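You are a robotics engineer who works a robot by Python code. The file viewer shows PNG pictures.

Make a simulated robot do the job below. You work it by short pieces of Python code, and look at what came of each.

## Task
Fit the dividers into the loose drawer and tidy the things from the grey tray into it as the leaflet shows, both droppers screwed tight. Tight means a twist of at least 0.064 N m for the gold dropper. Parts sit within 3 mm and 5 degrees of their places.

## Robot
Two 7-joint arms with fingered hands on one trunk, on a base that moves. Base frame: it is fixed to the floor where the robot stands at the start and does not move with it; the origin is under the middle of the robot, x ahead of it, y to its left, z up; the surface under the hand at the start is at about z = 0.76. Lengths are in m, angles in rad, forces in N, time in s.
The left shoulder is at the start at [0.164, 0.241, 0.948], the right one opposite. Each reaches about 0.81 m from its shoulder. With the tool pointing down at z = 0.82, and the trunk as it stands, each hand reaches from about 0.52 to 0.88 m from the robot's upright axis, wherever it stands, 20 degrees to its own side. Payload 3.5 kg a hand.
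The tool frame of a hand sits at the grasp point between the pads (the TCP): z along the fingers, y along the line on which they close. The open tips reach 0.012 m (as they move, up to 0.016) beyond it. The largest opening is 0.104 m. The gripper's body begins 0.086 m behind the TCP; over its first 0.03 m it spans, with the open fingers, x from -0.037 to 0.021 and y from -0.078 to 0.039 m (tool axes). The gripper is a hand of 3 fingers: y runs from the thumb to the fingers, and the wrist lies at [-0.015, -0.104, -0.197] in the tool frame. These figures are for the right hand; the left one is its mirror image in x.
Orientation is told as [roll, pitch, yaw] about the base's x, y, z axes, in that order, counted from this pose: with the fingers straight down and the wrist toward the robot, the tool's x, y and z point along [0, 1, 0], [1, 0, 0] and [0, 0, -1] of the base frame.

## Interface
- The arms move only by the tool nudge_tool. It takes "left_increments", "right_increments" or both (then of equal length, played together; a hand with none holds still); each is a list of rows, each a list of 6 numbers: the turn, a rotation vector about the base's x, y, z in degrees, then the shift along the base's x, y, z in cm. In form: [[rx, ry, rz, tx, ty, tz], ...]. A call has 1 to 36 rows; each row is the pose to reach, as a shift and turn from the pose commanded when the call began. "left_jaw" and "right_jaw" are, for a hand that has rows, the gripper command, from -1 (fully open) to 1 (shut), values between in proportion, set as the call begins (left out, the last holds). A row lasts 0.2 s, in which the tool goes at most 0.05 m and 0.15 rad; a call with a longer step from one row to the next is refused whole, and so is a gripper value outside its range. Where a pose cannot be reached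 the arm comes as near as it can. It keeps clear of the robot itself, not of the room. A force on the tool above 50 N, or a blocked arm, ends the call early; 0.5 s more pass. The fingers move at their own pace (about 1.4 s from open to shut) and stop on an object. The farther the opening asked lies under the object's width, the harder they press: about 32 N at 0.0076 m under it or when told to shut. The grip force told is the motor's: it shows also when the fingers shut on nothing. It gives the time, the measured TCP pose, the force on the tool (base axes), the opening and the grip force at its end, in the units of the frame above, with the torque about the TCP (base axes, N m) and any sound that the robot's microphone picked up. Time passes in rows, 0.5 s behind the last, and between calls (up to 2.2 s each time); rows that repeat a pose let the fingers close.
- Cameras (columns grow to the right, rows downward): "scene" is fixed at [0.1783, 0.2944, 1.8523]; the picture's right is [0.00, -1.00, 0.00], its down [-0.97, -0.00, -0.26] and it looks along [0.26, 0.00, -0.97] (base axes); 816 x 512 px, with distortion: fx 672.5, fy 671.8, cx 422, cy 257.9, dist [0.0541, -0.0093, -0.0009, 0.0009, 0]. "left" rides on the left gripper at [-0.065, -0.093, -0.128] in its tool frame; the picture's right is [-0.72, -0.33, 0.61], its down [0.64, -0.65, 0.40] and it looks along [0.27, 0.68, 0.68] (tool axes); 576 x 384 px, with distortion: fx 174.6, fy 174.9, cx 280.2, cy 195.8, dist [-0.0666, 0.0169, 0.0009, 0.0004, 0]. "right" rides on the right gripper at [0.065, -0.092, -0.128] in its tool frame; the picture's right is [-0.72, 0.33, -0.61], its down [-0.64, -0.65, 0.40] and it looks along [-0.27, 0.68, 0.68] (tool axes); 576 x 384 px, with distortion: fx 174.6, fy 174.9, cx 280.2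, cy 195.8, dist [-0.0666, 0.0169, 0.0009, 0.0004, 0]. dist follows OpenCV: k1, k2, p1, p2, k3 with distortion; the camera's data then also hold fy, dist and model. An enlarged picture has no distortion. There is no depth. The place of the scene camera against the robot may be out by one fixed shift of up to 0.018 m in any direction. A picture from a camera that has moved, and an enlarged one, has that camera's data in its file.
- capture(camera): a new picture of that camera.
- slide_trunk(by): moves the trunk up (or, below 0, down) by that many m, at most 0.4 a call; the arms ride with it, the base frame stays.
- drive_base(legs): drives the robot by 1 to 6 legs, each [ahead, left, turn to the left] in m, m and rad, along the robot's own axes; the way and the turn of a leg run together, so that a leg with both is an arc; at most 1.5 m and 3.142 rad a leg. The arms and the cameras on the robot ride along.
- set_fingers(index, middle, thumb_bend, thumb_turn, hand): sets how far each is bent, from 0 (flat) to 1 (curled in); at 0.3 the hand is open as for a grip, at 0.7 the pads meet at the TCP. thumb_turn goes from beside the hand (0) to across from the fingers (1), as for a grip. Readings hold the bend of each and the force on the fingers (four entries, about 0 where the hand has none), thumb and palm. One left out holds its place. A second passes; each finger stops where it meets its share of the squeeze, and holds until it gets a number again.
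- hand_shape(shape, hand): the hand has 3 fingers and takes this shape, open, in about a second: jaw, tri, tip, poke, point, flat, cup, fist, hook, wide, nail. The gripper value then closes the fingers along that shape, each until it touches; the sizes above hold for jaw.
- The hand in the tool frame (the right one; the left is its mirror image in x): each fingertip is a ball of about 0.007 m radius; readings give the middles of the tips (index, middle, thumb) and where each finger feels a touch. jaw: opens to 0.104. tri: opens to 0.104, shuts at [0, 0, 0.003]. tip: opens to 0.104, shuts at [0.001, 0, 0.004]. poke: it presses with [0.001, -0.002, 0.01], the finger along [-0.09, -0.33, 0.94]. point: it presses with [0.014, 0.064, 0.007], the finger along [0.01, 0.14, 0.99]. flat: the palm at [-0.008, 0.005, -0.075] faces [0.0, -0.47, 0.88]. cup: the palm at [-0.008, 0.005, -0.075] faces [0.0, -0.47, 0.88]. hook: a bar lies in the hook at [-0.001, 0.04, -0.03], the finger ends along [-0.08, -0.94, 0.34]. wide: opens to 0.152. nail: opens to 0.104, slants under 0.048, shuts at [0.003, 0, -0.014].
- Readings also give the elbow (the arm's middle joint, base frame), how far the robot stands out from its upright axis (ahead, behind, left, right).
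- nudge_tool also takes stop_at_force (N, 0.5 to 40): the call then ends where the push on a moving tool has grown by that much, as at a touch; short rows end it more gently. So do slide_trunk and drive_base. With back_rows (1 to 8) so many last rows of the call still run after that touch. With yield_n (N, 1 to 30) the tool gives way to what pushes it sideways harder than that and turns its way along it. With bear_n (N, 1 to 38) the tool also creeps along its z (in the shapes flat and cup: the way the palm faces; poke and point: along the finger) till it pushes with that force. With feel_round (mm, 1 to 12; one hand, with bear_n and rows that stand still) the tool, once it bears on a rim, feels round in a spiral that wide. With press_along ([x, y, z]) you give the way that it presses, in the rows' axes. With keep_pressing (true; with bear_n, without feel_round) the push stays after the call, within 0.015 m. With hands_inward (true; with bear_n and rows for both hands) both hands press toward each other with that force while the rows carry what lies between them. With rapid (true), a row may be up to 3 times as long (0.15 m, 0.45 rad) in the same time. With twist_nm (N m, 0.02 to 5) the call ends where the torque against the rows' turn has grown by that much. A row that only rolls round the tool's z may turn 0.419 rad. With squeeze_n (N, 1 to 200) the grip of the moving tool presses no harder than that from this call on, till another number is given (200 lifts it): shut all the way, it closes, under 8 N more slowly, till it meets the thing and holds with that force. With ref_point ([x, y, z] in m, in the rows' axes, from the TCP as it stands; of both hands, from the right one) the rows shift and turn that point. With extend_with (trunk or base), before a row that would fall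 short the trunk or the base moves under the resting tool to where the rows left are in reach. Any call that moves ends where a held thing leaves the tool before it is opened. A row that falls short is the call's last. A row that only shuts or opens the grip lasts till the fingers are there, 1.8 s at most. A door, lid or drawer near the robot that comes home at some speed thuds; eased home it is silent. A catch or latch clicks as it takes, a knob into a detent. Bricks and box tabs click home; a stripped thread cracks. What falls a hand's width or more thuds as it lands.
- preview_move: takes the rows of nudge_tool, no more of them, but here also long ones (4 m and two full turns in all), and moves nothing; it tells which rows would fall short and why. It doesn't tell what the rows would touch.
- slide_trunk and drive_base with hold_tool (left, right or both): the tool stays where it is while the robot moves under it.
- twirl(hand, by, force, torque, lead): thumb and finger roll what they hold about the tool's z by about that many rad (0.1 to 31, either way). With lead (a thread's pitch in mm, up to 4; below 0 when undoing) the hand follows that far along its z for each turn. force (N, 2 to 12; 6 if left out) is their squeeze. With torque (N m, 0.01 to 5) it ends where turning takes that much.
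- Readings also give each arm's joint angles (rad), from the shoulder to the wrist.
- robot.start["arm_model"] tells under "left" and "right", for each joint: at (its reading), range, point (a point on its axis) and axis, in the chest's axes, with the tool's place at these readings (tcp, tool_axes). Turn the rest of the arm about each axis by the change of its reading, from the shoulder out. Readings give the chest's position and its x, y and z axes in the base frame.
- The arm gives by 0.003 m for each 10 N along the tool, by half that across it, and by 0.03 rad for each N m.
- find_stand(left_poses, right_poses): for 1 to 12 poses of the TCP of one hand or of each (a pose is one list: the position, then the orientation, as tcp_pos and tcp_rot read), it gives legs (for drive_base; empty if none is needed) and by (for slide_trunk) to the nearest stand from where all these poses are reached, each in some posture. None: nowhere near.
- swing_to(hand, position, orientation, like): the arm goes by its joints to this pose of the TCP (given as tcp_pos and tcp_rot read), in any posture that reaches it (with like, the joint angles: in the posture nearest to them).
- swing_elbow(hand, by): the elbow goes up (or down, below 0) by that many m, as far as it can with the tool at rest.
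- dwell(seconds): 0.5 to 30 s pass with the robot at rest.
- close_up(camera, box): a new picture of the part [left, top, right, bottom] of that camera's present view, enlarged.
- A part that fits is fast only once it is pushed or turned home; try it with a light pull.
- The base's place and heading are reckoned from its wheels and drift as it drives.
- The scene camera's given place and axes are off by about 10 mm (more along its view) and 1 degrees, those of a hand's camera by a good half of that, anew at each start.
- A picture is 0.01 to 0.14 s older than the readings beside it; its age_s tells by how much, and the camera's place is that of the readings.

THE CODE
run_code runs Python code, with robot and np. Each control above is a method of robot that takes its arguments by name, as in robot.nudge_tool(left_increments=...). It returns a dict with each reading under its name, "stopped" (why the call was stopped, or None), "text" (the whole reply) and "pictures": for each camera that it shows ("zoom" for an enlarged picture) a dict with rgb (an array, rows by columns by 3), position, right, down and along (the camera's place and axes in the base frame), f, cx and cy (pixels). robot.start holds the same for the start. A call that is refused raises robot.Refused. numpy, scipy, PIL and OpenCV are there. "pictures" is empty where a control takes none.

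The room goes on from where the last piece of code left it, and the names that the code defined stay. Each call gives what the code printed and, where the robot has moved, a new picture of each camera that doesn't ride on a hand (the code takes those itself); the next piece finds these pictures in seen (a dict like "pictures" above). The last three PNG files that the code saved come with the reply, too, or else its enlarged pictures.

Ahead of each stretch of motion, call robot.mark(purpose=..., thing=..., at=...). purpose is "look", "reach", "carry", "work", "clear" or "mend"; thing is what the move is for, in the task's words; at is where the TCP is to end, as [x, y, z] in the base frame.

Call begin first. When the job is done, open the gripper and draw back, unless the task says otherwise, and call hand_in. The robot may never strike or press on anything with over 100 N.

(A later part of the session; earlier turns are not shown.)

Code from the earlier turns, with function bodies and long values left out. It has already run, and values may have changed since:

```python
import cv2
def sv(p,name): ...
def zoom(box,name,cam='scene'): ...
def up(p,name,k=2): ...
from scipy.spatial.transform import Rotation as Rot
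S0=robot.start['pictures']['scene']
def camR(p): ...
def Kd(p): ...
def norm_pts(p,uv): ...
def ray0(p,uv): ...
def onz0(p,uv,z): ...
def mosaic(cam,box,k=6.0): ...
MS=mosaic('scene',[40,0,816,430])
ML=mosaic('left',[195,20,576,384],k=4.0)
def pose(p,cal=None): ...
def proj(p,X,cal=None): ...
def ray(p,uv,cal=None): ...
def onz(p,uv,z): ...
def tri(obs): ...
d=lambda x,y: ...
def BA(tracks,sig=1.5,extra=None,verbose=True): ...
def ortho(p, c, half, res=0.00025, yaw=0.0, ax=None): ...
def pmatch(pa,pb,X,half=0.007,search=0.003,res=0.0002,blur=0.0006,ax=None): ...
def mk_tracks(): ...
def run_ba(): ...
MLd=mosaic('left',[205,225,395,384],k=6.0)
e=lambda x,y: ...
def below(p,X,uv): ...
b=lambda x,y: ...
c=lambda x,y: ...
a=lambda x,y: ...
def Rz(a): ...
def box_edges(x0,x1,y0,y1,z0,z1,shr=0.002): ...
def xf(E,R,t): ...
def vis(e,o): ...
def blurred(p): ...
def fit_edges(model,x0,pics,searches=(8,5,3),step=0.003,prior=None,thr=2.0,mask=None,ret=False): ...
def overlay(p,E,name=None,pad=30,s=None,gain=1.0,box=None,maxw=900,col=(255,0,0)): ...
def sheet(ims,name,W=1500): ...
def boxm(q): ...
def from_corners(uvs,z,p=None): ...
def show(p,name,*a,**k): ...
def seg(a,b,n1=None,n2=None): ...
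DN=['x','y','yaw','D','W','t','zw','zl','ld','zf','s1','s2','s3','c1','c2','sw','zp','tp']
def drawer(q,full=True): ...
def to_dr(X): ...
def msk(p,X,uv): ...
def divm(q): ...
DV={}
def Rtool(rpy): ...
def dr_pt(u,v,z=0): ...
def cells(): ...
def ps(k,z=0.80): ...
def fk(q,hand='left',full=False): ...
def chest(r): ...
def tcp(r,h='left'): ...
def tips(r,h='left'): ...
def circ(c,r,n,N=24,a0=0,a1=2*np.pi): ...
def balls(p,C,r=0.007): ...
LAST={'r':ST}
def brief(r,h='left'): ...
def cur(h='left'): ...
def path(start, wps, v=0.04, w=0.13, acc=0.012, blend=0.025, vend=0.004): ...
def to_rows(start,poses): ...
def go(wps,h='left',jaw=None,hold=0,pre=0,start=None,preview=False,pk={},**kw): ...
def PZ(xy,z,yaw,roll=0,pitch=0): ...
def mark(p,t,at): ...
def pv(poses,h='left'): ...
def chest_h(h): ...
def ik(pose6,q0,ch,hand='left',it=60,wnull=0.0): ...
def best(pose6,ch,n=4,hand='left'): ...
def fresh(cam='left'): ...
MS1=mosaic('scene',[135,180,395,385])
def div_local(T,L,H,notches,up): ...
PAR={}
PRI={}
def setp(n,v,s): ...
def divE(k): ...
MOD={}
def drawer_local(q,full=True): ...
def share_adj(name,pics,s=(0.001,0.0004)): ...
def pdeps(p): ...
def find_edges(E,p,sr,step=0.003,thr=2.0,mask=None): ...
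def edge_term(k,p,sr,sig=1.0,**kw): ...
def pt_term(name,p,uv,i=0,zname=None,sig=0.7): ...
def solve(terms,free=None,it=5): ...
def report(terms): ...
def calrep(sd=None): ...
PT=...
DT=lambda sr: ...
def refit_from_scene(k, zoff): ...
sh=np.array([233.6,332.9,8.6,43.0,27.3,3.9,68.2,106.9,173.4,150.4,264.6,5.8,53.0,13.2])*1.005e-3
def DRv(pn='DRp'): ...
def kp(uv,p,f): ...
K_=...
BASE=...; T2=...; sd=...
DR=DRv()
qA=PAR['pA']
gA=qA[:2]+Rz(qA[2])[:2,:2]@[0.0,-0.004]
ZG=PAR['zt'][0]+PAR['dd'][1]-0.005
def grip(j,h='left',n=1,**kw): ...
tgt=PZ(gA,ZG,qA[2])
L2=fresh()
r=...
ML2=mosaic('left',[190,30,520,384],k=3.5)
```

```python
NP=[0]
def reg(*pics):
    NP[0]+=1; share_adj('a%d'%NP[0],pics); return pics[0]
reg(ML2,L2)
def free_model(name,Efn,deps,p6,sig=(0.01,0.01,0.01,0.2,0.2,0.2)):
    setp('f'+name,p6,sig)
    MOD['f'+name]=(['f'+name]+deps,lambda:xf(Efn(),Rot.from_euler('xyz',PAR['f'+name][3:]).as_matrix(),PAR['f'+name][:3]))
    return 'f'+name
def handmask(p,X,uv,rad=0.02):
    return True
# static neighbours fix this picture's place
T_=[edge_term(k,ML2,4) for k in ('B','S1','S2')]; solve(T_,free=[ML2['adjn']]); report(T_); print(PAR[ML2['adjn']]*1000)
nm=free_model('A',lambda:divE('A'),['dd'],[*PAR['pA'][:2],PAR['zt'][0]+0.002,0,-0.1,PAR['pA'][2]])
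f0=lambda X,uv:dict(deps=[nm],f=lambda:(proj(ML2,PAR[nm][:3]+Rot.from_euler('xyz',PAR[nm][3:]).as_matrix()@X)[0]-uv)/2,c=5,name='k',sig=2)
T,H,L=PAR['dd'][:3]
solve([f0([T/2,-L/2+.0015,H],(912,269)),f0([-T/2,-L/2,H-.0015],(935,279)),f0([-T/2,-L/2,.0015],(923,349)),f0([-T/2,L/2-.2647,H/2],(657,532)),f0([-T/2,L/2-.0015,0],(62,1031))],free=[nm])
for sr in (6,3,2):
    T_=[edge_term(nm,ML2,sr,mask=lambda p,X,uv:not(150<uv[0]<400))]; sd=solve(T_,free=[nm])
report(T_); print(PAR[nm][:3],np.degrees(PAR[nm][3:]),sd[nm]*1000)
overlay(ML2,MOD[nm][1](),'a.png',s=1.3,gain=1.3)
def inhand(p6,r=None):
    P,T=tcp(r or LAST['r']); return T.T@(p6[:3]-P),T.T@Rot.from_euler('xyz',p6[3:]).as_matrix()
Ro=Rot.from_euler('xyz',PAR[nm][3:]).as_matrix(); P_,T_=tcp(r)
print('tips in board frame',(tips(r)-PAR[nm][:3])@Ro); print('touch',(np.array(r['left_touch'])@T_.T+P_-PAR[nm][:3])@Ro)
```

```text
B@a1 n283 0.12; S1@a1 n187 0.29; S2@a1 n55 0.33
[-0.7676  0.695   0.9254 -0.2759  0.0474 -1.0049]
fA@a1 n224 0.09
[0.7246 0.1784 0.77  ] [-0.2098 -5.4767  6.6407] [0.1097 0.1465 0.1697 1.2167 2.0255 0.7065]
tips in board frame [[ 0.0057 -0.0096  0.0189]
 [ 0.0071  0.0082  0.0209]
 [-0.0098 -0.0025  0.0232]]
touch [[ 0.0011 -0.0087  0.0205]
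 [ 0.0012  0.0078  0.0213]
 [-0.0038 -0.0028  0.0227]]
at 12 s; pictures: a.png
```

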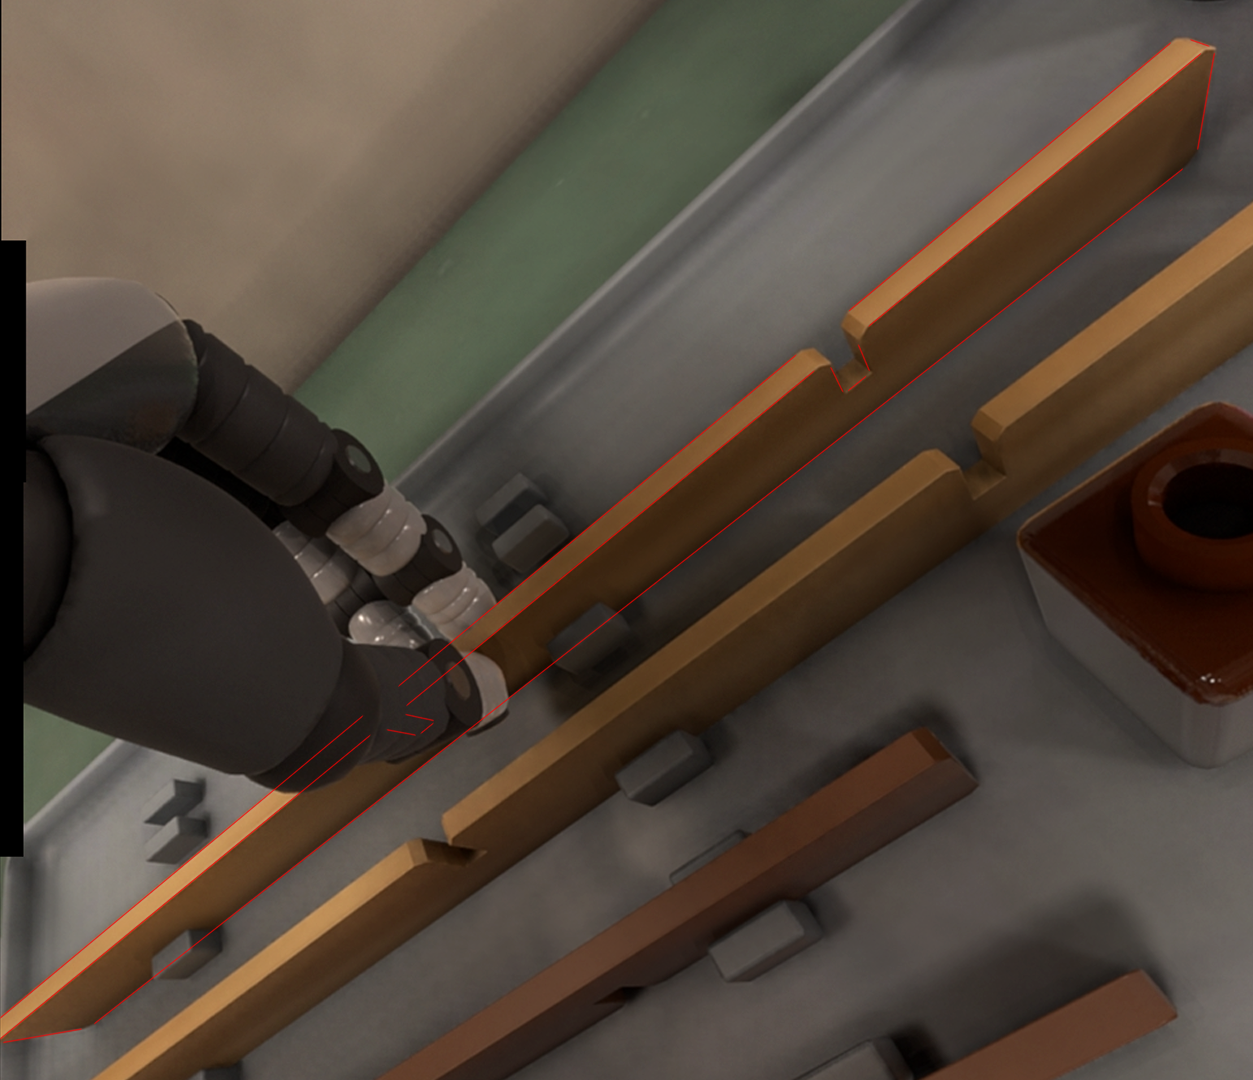

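```python
print('leaflet TR',*tri([(MS,(1848,40)),(ML,d(60,349))]),'BR',*tri([(MS,(1997,1037)),(ML,d(319,565))]))
DR=DRv()
tg=dr_pt(DR[10],DR[4]/2+0.002)
c0=cur()
mark('carry','long divider',[tg[0],tg[1],0.80])
up_=c0.copy();up_[2]=0.868
wps=[(c0+[0,0,0.02,0,0,0],0.01),up_,PZ([0.54,0.24],0.872,np.radians(8)),PZ(tg,0.862,DR[2],pitch=np.radians(6))]
go(wps,preview=True,pk=dict(blend=0.06))
print(path(c0,wps,blend=0.06)[:,:3].round(3))
```

```text
leaflet TR [0.7612 0.4264 1.0285] [1.1 1.1] BR [0.6151 0.4059 0.7658] [0.67 0.67]
20 rows: every row is in reach

[[0.723 0.175 0.804]
 [0.723 0.175 0.813]
 [0.723 0.175 0.827]
 [0.722 0.176 0.851]
 [0.705 0.182 0.868]
 [0.668 0.195 0.869]
 [0.632 0.207 0.87 ]
 [0.595 0.22  0.871]
 [0.564 0.238 0.871]
 [0.542 0.263 0.871]
 [0.529 0.296 0.87 ]
 [0.521 0.334 0.869]
 [0.514 0.373 0.868]
 [0.506 0.411 0.867]
 [0.499 0.449 0.866]
 [0.491 0.487 0.865]
 [0.484 0.525 0.864]
 [0.478 0.556 0.863]
 [0.473 0.576 0.862]
 [0.472 0.586 0.862]]
at 12 s; pictures: scene
```

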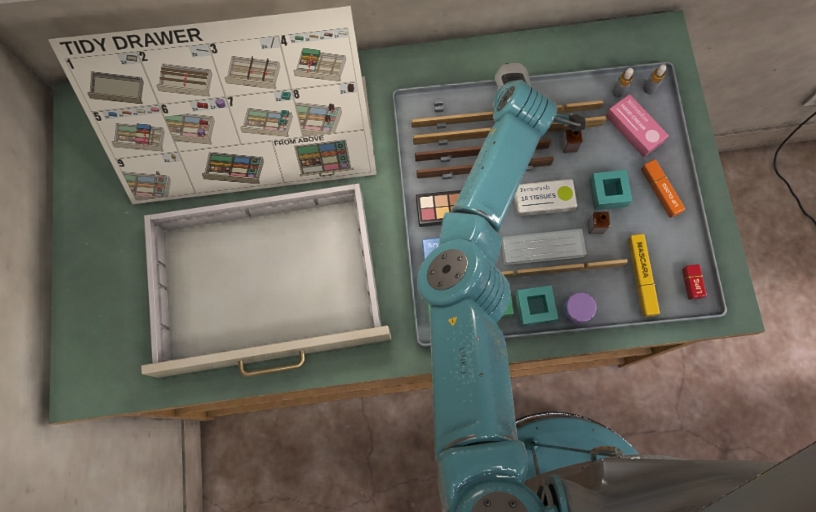

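```python
IH=inhand(PAR[nm])
r=go(wps,pk=dict(blend=0.06))
print(r['left_fingertips'],r.get('left_touch'))
ML3=reg(mosaic('left',[150,30,540,384],k=3.5))
def outhand(ih,r=None,p6=None):
    P,T=tcp(r or LAST['r']) if p6 is None else (p6[:3],Rtool(p6[3:]))
    return np.r_[P+T@ih[0],Rot.from_matrix(T@ih[1]).as_euler('xyz')]
PAR[nm][:]=outhand(IH); PRI[nm]=(PAR[nm].copy(),PRI[nm][1])
overlay(ML3,MOD[nm][1]()+drawer(DR),'a.png',box=[0,0,*ML3['rgb'].shape[1::-1]],s=1.0,gain=1.3)
```

```text
20 rows t 16.3 stop None | pos [0.4716, 0.5879, 0.8598] rot [-0.17  5.5   9.97] F [-0.3, 1.0, 0.6] M [-0.02, -0.02, 0.01] w 0.0 gf 15.4 ff [10.9, 4.3, 0.0, 0.1, 15.1, 0.0]
    left_touch: [[-0.0055, 0.0005, 0.005], [0.0111, 0.0016, 0.0032], [0.0015, -0.004, 0.0029]] / left joints allow a turn about the tool's z of: [1.047, -2.443]
    off target mm [-0.   2.2 -2.2] deg [-0.17 -0.5  -0.14] q [0.74, 1.503, -0.812, 1.452, 1.468, -0.784, 0.141]
[[-0.0042, 0.0055, 0.0052], [0.0111, 0.0063, 0.0025], [0.0002, -0.0084, 0.0028]] [[-0.0055, 0.0005, 0.005], [0.0111, 0.0016, 0.0032], [0.0015, -0.004, 0.0029]]
at 16 s; pictures: scene, a.png
```

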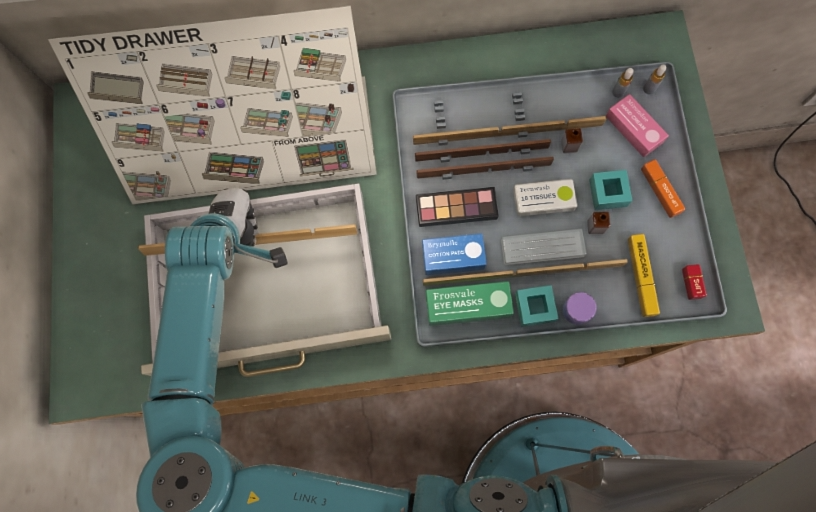

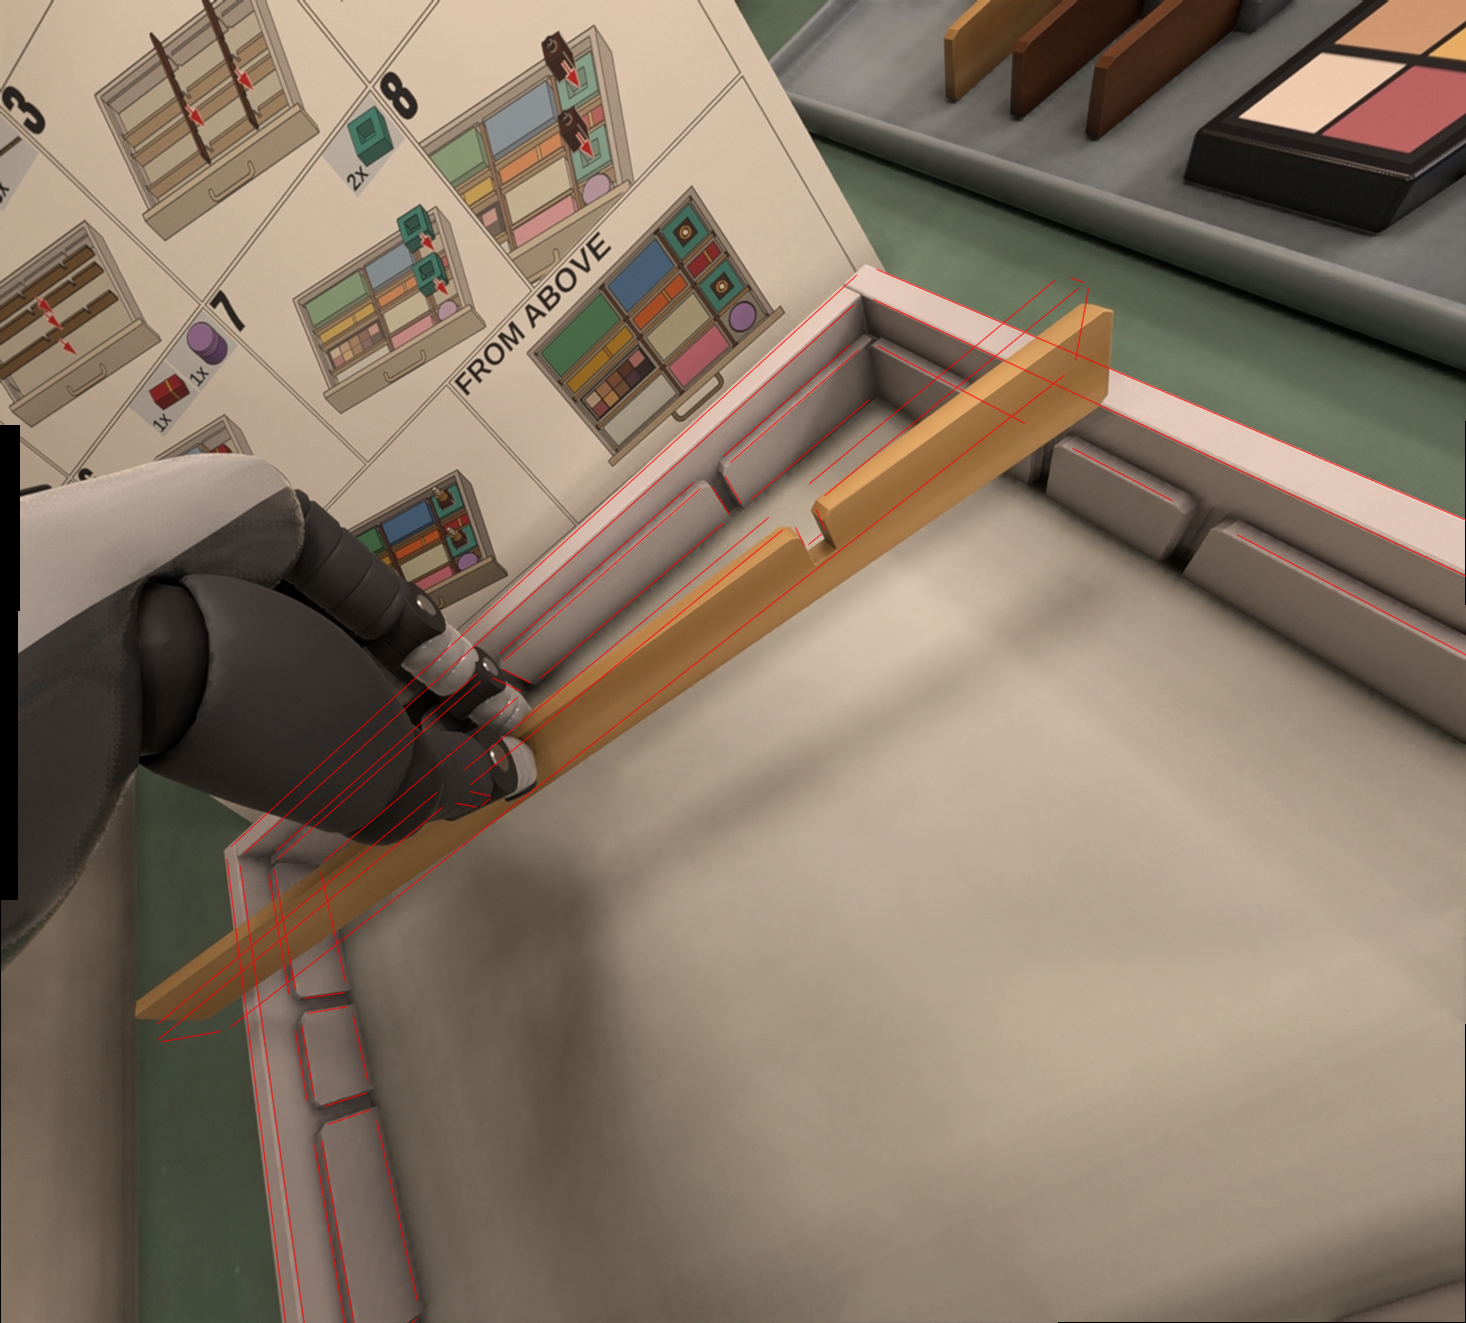

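```python
MS3=mosaic('scene',[130,195,385,275])
def kpt(nm,p,X,uv,sig=2): return dict(deps=[nm],f=lambda:(proj(p,PAR[nm][:3]+Rot.from_euler('xyz',PAR[nm][3:]).as_matrix()@X)[0]-uv)/sig,c=5,name='k',sig=sig)
solve([kpt(nm,ML3,[T/2,-L/2+.0015,H],(1086,303)),kpt(nm,ML3,[-T/2,-L/2,H-.0015],(1113,313)),kpt(nm,ML3,[-T/2,-L/2,.0015],(1108,395)),kpt(nm,ML3,[-T/2,L/2-.2647,H/2],(823,555)),kpt(nm,ML3,[-T/2,L/2,H-.0015],(137,1017)),kpt(nm,ML3,[-T/2,L/2-.0015,0],(207,1020))],free=[nm])
def handpoly(p):
    # hand silhouette in the left camera, in normalised image coordinates
    q=np.array([(-200,440),(270,445),(440,590),(545,700),(545,800),(400,855),(150,790),(-200,1100)],float)
    n=(q-[ML3['cx'],ML3['cy']])/ML3['f']; return (n*p['f']+[p['cx'],p['cy']]).astype(np.float32)
def hm(p,X,uv):
    if p['cam']!='left': return True
    if '_hp' not in p: p['_hp']=handpoly(p)
    return cv2.pointPolygonTest(p['_hp'],(float(uv[0]),float(uv[1])),False)<0
_dl2=drawer_local
def drawer_local(q,full=True):
    E=_dl2(q,full); x,y,yaw,D,W,t,zw,zl,ld,zf,s1,s2,s3,c1,c2,sw,zp,tp=q
    if full:
        for s_ in (s1,s2,s3):
            for u in (s_-sw/2,s_+sw/2): E.append(seg([-u,-W+ld,zf+.002],[-u,-W+ld,zl-.004],[0,1,0],[0,1,0]))
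    return E
for sr in (5,3,2):
    T_=[edge_term(nm,ML3,sr,mask=hm),edge_term('DR',ML3,sr,mask=hm,thr=1.5)]+([edge_term(nm,MS3,sr)] if sr<5 else []); sd=solve(T_,free=[nm,ML3['adjn']])
report(T_); print(PAR[nm][:3],np.degrees(PAR[nm][3:]),sd[nm]*1000,PAR[ML3['adjn']]*1000)
overlay(ML3,MOD[nm][1]()+drawer(DR),'a.png',s=1.0,gain=1.3,box=[100,230,1466,1200])
overlay(MS3,MOD[nm][1]()+drawer(DR),'b.png',s=1.0,gain=1.3)
def rel_dr(p6):
    q=DRv(); R=Rz(q[2]); X=(p6[:3]-np.r_[q[:2],q[9]])@R; e=Rot.from_matrix(R.T@Rot.from_euler('xyz',p6[3:]).as_matrix()).as_euler('xyz')
    return np.round([-X[0]*1000,-X[1]*1000,X[2]*1000,*np.degrees(e)],2)
print('u,v,h,roll,pitch,yaw',rel_dr(PAR[nm]),'want',DR[10]*1000,DR[4]*500)
Ro=Rot.from_euler('xyz',PAR[nm][3:]).as_matrix(); P_,T_=tcp(r)
print('touch',(np.array(r['left_touch'])@T_.T+P_-PAR[nm][:3])@Ro)
```

```text
fA@a2 n284 0.12; DR@a2 n616 0.36; fA@scene n253 0.19
[0.4673 0.5913 0.8356] [1.4941 8.3958 7.5264] [0.0392 0.0506 0.0976 0.732  1.2265 0.3958] [-0.2109  1.3092 -0.1497 -0.283  -0.2668 -0.5042]
u,v,h,roll,pitch,yaw [ 71.94 162.84  58.82   1.49   8.4   -2.58] want 68.62392660410096 167.13636026957596
touch [[ 0.0013 -0.009   0.0199]
 [ 0.0016  0.0077  0.0211]
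 [-0.0036 -0.0021  0.0215]]
at 16 s; pictures: a.png, b.png
```

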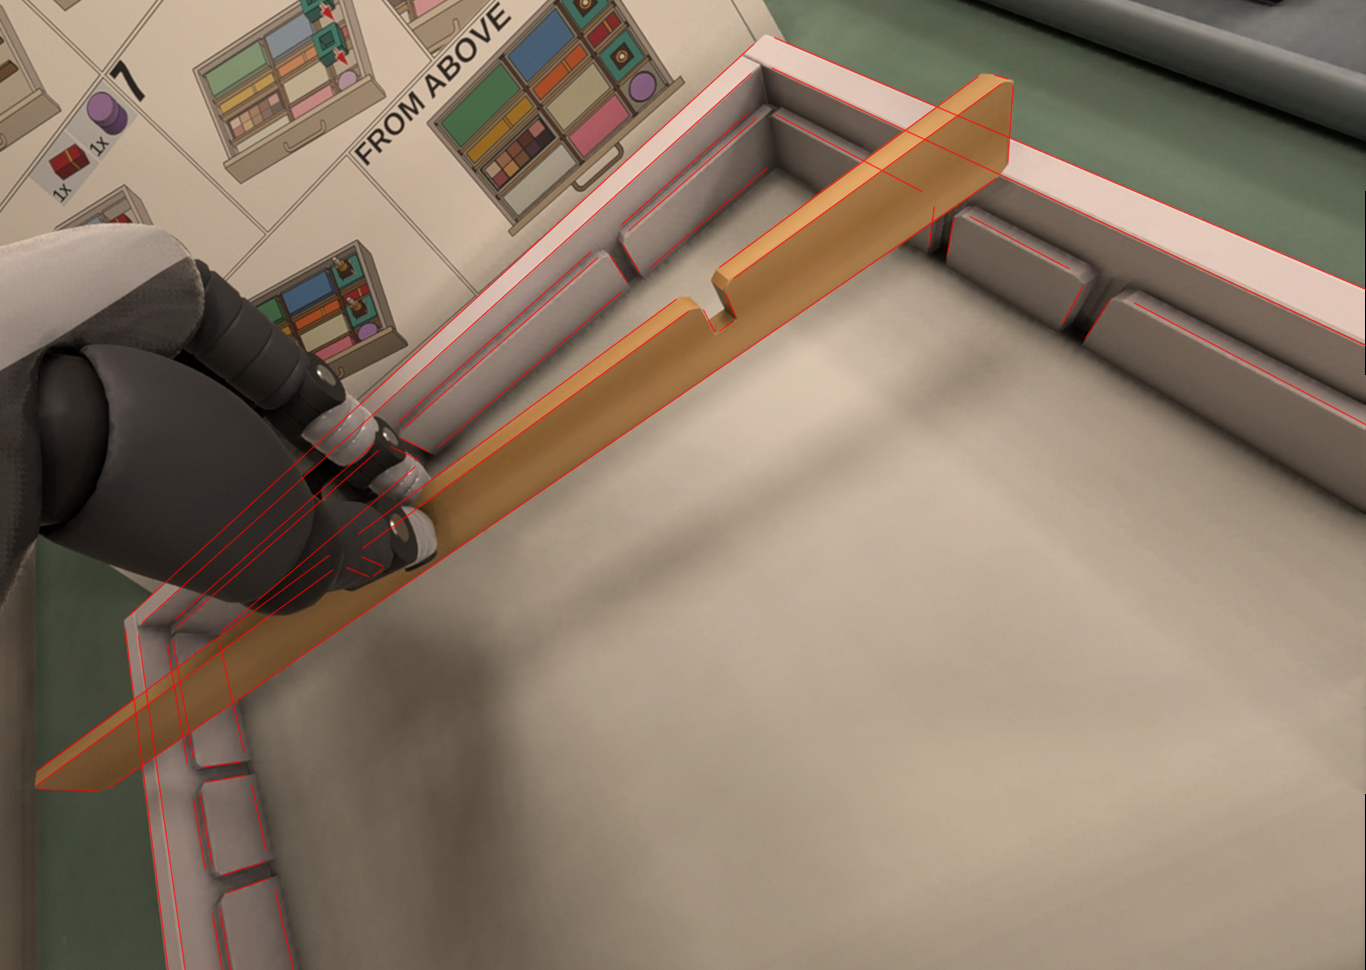

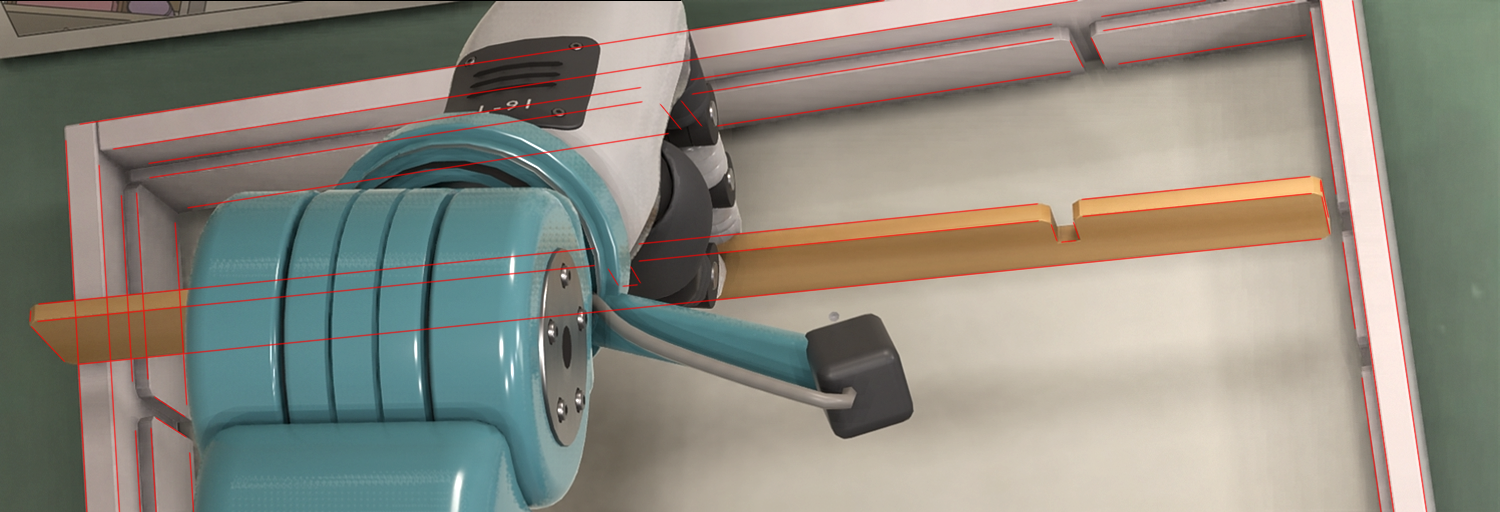

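```python
def aim(p6,t6,c=None):
    c=cur() if c is None else c
    dR=Rot.from_euler('xyz',t6[3:])*Rot.from_euler('xyz',p6[3:]).inv()
    e=(dR*Rot.from_euler('xyz',c[3:])).as_euler('xyz'); e[2]+=2*np.pi*np.round((c[5]-e[2])/(2*np.pi))
    return np.r_[t6[:3]+dR.apply(c[:3]-p6[:3]),e]
def dr6(u,v,h,dyaw=0,roll=0,pitch=0):
    q=DRv(); return np.r_[np.r_[q[:2],q[9]]+Rz(q[2])@[-u,-v,h],roll,pitch,q[2]+dyaw]
def sbox(E,pad=6):
    uv=proj(S0,np.array([e[i] for e in E for i in (0,1)])); return [max(0,uv[:,0].min()-pad),max(0,uv[:,1].min()-pad),min(816,uv[:,0].max()+pad),min(512,uv[:,1].max()+pad)]
HELD={}
def measure(nm,srs=(6,3,2),drawer_free=False,lbox=(150,30,540,384),refs=('DR',),ih=None,scene=True,out=True,k=3.5):
    if ih is None: ih=HELD.get(nm)
    if ih is not None and ih is not False: PAR[nm][:]=outhand(ih)
    PRI[nm]=(PAR[nm].copy(),PRI[nm][1])
    pl=reg(mosaic('left',list(lbox),k=k)); ps_=mosaic('scene',sbox(MOD[nm][1]())) if scene else None
    fr=[nm,pl['adjn']]+(['DRp'] if drawer_free else [])
    for sr in srs:
        T_=[edge_term(nm,pl,sr,mask=hm)]+[edge_term(k_,pl,min(sr,4),mask=hm,thr=1.5) for k_ in refs]
        if scene: T_+=[edge_term(nm,ps_,sr)]+([edge_term('DR',ps_,min(sr,4),thr=1.5)] if drawer_free else [])
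        sd=solve(T_,free=fr)
    report(T_); print('  u,v,h,roll,pitch,yaw',rel_dr(PAR[nm]),'sd',(sd[nm]*1000).round(2),'adj',(PAR[pl['adjn']]*1000).round(1))
    HELD[nm]=inhand(PAR[nm]); LASTP.update(l=pl,s=ps_,T=T_)
    if out:
        E=MOD[nm][1](); Er=sum([MOD[k_][1]() for k_ in refs],[])
        def bx(p,pad):
            uv=proj(p,np.array([e[i] for e in E for i in (0,1)]));H,W=p['rgb'].shape[:2]
            return [max(0,uv[:,0].min()-pad),max(0,uv[:,1].min()-pad),min(W,uv[:,0].max()+pad),min(H,uv[:,1].max()+pad)]
        ims=[overlay(pl,E+Er,box=bx(pl,90),maxw=1000,gain=1.3)]
        if scene: ims.append(overlay(ps_,E+Er,box=bx(ps_,40),maxw=1000,gain=1.3))
        sheet(ims,'a.png',W=1500)
    return PAR[nm].copy()
LASTP={}
HELD[nm]=inhand(PAR[nm])
t6=dr6(DR[10],DR[4]/2,0.047)
h6=aim(PAR[nm],t6); print(h6[:3],np.degrees(h6[3:]))
r=go([h6],pk=dict(v=0.015,w=0.05))
measure(nm)
```

```text
[0.4721 0.5845 0.8484] [-2.0235 -2.8234 12.6141]
4 rows t 17.4 stop None | pos [0.4728, 0.5834, 0.8488] rot [-1.72 -2.75 12.78] F [-0.5, -1.2, -0.5] M [0.0, 0.0, -0.01] w 0.0 gf 14.8 ff [10.8, 4.4, 0.0, 0.0, 15.1, 0.0]
    left_touch: [[-0.0046, 0.0011, 0.0052], [0.011, 0.0017, 0.0027], [0.0004, -0.0042, 0.0031]] / left joints allow a turn about the tool's z of: [0.0, 0.0]
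    off target mm [ 0.7 -1.1  0.4] deg [0.3  0.07 0.16] q [0.639, 1.593, -0.89, 1.564, 1.374, -0.475, 0.368]
fA@a3 n287 0.12; DR@a3 n559 0.31; fA@scene n294 0.17
  u,v,h,roll,pitch,yaw [ 68.79 168.23  46.28   0.27   0.46  -0.08] sd [0.04 0.05 0.09 0.64 1.13 0.3 ] adj [ 0.4  1.1 -1.9  1.  -0.3 -0.8]
at 17 s; pictures: scene, a.png
```

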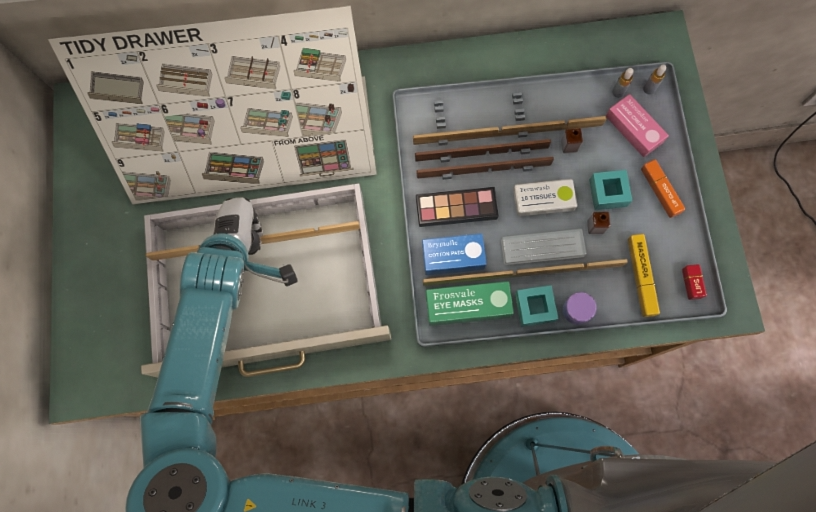

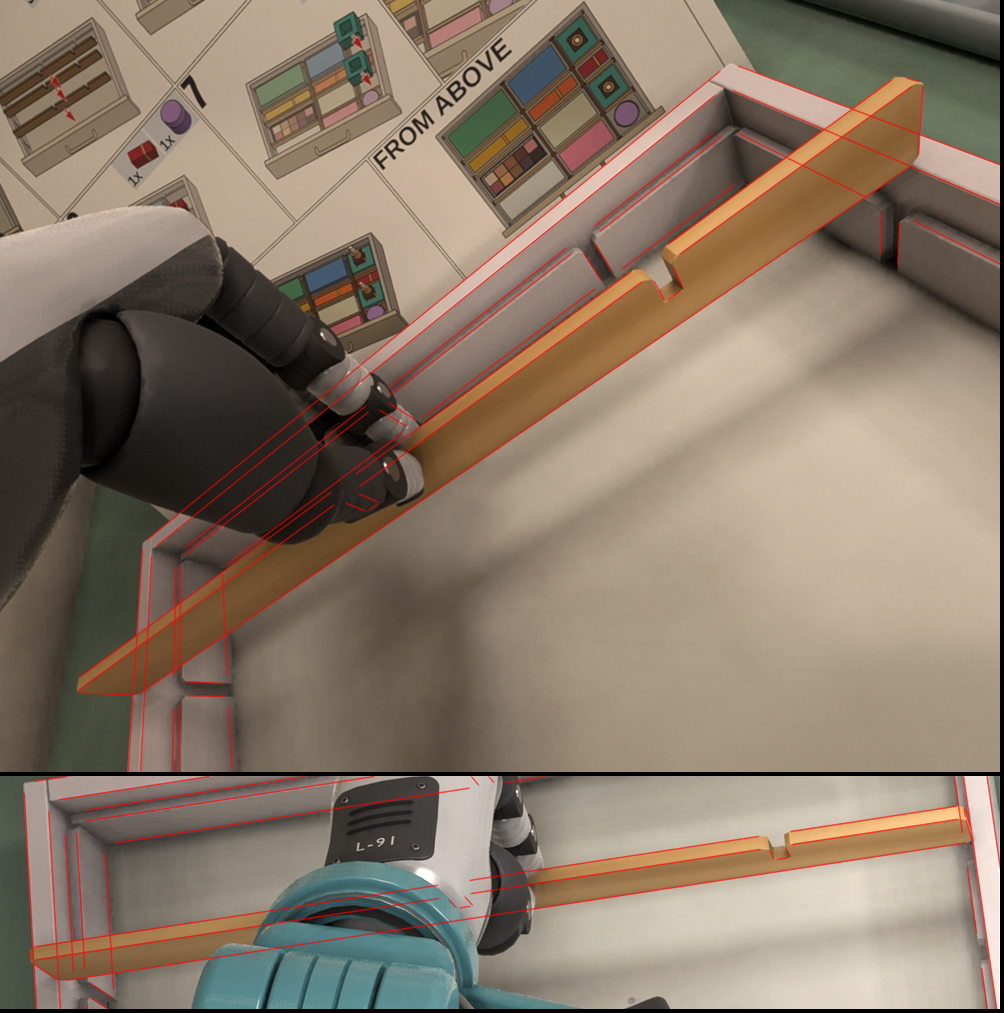

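```python
h1=aim(PAR[nm],dr6(DR[10],DR[4]/2,0.045)); h2=aim(PAR[nm],dr6(DR[10],DR[4]/2,0.029))
r=go([h1,h2],pk=dict(v=0.005,w=0.05,blend=0.001,vend=0.002),stop_at_force=4)
measure(nm)
```

```text
4 rows t 18.6 stop None | pos [0.4718, 0.584, 0.832] rot [-2.46 -3.09 12.72] F [0.4, 0.1, -0.8] M [0.06, -0.01, 0.01] w 0.0 gf 15.0 ff [10.8, 4.3, 0.0, 0.1, 15.2, 0.0]
    left_touch: [[-0.0052, 0.0009, 0.0048], [0.0113, 0.0019, 0.0036], [0.0016, -0.004, 0.0032]] / left joints allow a turn about the tool's z of: [0.0, 0.0]
    off target mm [-0.7 -0.6  0.5] deg [-0.45  0.1  -0.16] q [0.62, 1.564, -0.906, 1.529, 1.381, -0.429, 0.351]
fA@a4 n282 0.10; DR@a4 n544 0.44; fA@scene n289 0.17
  u,v,h,roll,pitch,yaw [ 68.08 167.44  29.32  -0.36  -0.01  -0.09] sd [0.04 0.06 0.09 0.66 1.14 0.3 ] adj [-1.  -1.1 -2.1  0.7 -0.5  0.5]
at 19 s; pictures: scene, a.png
```

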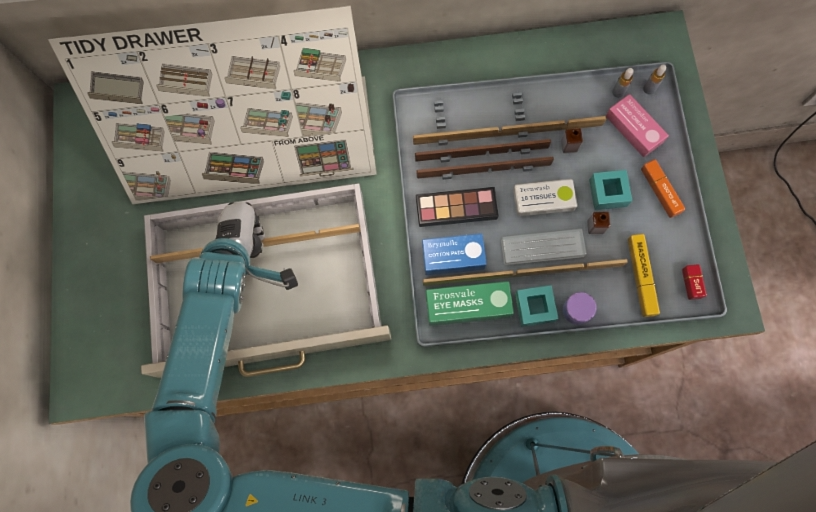

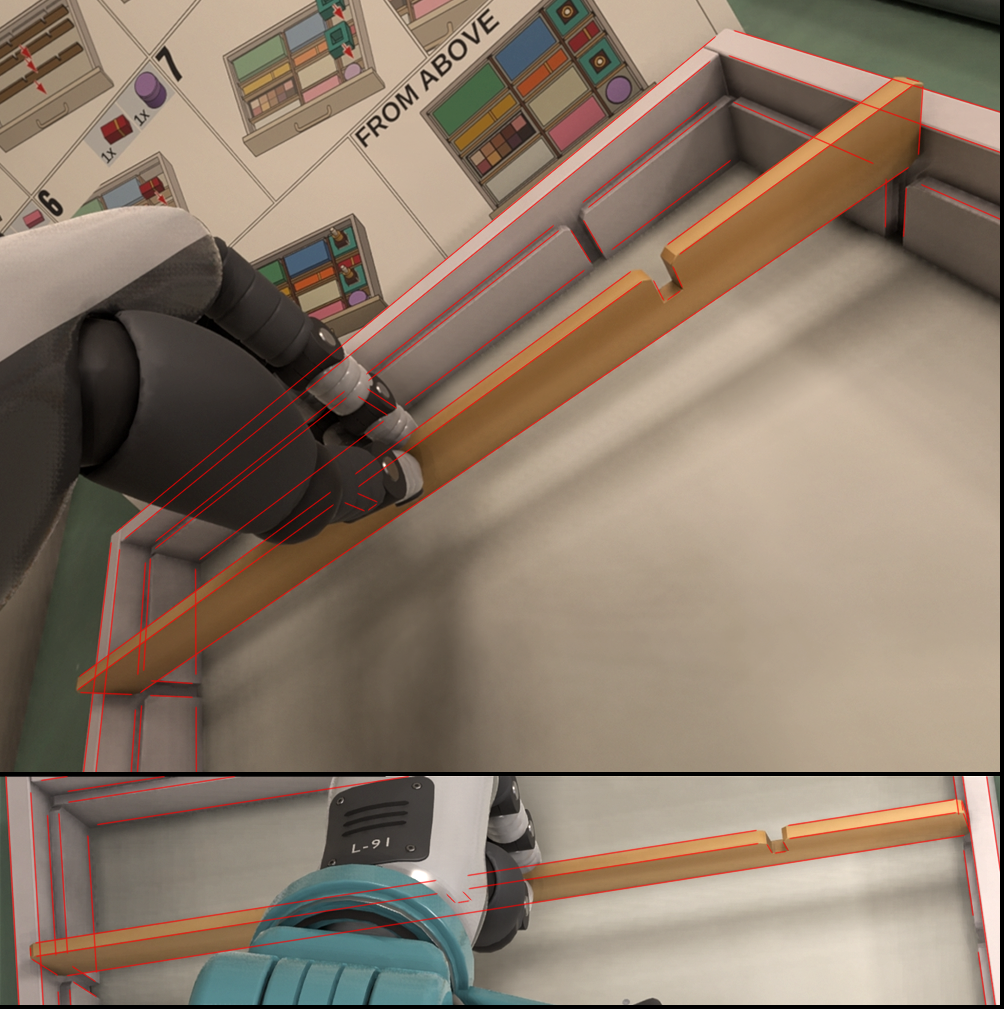

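```python
h1=aim(PAR[nm],dr6(DR[10],DR[4]/2,0.027,roll=-0.002)); h2=aim(PAR[nm],dr6(DR[10],DR[4]/2,-0.003,roll=-0.002))
r=go([h1,h2],pk=dict(v=0.004,w=0.05,blend=0.001,vend=0.002),stop_at_force=5)
measure(nm)
```

```text
9 rows t 20.9 stop None | pos [0.4714, 0.5846, 0.7979] rot [-1.83 -3.15 12.83] F [1.5, 0.3, 0.9] M [-0.01, -0.03, -0.01] w 0.0 gf 15.1 ff [11.3, 4.7, 0.0, 0.0, 15.1, 0.0]
    left_touch: [[-0.0053, 0.0009, 0.0046], [0.011, 0.0025, 0.0034], [0.0013, -0.0043, 0.002]] / left joints allow a turn about the tool's z of: [0.0, 0.0]
    off target mm [ 0.2  0.5 -1.8] deg [ 0.38 -0.05  0.04] q [0.588, 1.501, -0.929, 1.473, 1.311, -0.375, 0.38]
fA@a5 n278 0.11; DR@a5 n592 0.64; fA@scene n288 0.20
  u,v,h,roll,pitch,yaw [ 68.91 166.26  -3.63   0.     0.36  -0.04] sd [0.04 0.06 0.09 0.72 1.17 0.34] adj [ 0.4  0.5 -1.4  0.5 -0.7 -0.6]
at 21 s; pictures: scene, a.png
```

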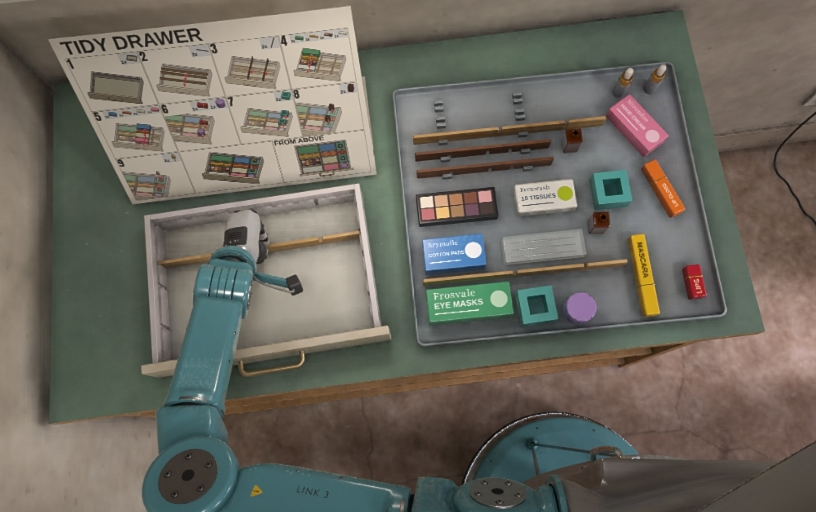

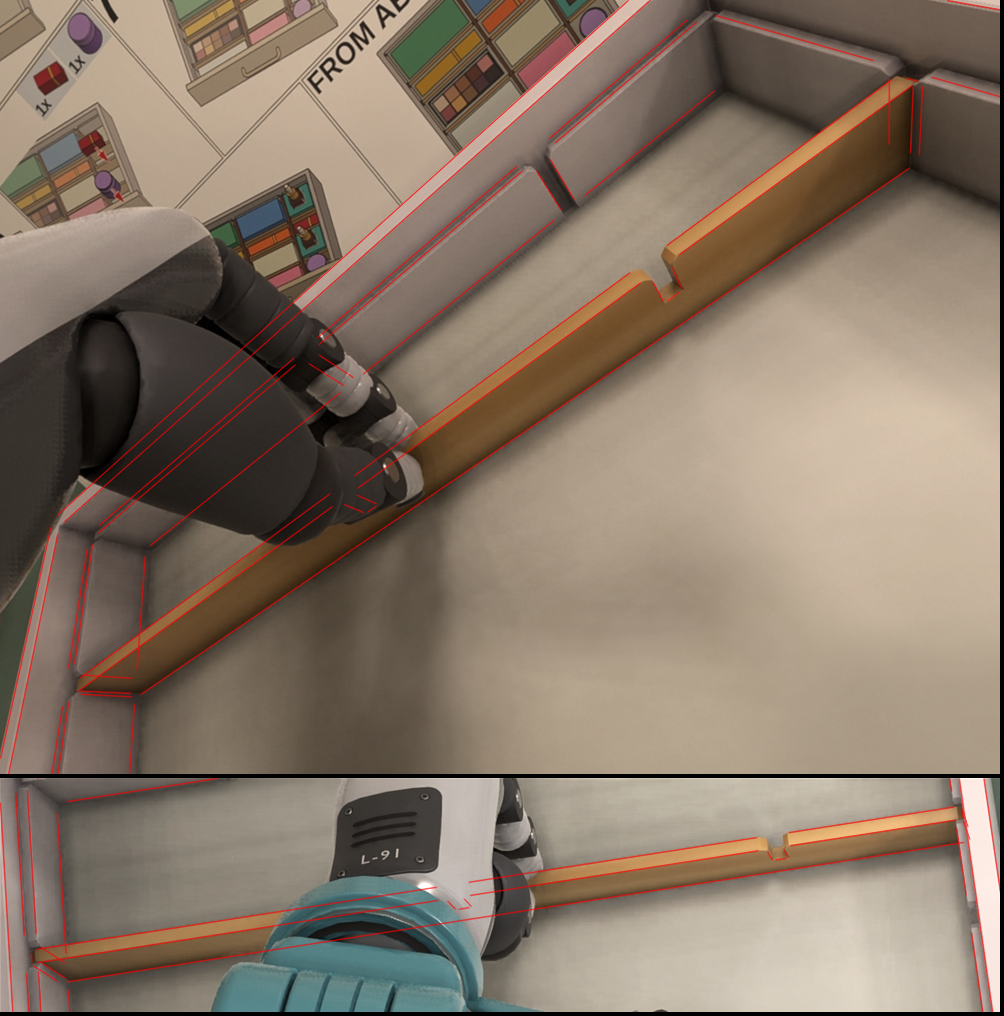

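```python
ML5=LASTP['l'];MS5=LASTP['s']
def touch_term(nm,r,Th,sig=0.0003):
    P_,T_=tcp(r); X=np.array(r['left_touch'])@T_.T+P_
    def f():
        Y=(X-PAR[nm][:3])@Rot.from_euler('xyz',PAR[nm][3:]).as_matrix(); return np.array([(Y[:-1,0].mean()+Y[-1,0])/2])/sig
    return dict(deps=[nm],f=f,c=5,name='touch',sig=sig*1000)
def drT(sr): return [edge_term('DR',MS1,sr,thr=1.5),edge_term('DR',MLd,sr,thr=1.5,mask=msk),edge_term('DR',ML3,sr,thr=1.5,mask=hm,step=0.002),edge_term('DR',ML5,sr,thr=1.5,mask=hm,step=0.002)]
PRI['DRs']=(PAR['DRs'].copy(),np.full(14,0.002))
for sr in (5,4,3,2.5):
    T2=drT(sr); T3=[edge_term(nm,ML5,2.5,mask=hm),edge_term(nm,MS5,2.5),touch_term(nm,r,0)]
    BASE=PT+DT(2.5)+T2+T3+[edge_term(k,ML2,2.5) for k in ('B','S1','S2')]; sd=solve(BASE,it=3)
calrep(sd); report(T2+T3); DR=DRv()
print(PAR['zt'],PAR['dd']*1000); print({n:float(round(v*1000,1)) for n,v in zip(DN,DR)},np.degrees(DR[2])); print(rel_dr(PAR[nm]))
print({k:(PAR[k]*1000).round(1) for k in PAR if k[0]=='a'})
overlay(ML5,drawer(DR),'a.png',box=[0,100,1466,1300],s=1.0,gain=1.3)
```

```text
scene [0.3  0.91 0.73] [-10.    2.3  -5.8] ('sd', array([0.03, 0.03, 0.05]), array([1.7, 0.8, 2.1]))
left [-0.09 -0.19 -0.4 ] [ 2.2  0.9 -0.6] ('sd', array([0.04, 0.04, 0.04]), array([1.7, 1.4, 1.5]))
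right [ 0.73 -0.36  0.5 ] [-3.2  0.   1.4] ('sd', array([0.07, 0.07, 0.07]), array([1.9, 1.4, 1.6]))
DR@scene n1305 0.30; DR@aL0 n847 0.48; DR@a2 n941 0.53; DR@a5 n910 0.47; fA@a5 n278 0.12; fA@scene n296 0.20; touch n1 0.04
[0.768] [  4.909   27.541  332.5575 232.9908 150.407  264.9482  59.6614 126.3582 165.2751]
{'x': 508.2, 'y': 763.9, 'yaw': 176.0, 'D': 234.7, 'W': 334.5, 't': 8.6, 'zw': 817.4, 'zl': 802.4, 'ld': 4.3, 'zf': 775.2, 's1': 68.7, 's2': 107.6, 's3': 174.4, 'c1': 151.4, 'c2': 265.8, 'sw': 5.9, 'zp': 827.8, 'tp': 13.1} 10.081837748171687
[ 68.95 166.37  -3.94   0.01   0.37  -0.04]
{'aL0': array([ 0.4, -1.3,  0.4,  0.3, -0.5, -0.5]), 'aR0': array([-0.4,  0.2, -0.1, -0. ,  0. , -0. ]), 'aL1': array([-0.4,  0.1, -0.4, -0.2,  0.1,  1.3]), 'a1': array([ 0.1,  0.2,  1.2, -0.3,  0.5, -0.6]), 'a2': array([-0.6,  0.2, -0. , -0.2,  0.1, -0.2]), 'a3': array([ 0.4,  1.1, -1.9,  1. , -0.3, -0.8]), 'a4': array([-1. , -1.1, -2.1,  0.7, -0.5,  0.5]), 'a5': array([ 0.5,  0.7, -1.3,  0.4, -0.3,  0. ])}
at 21 s; pictures: a.png
```

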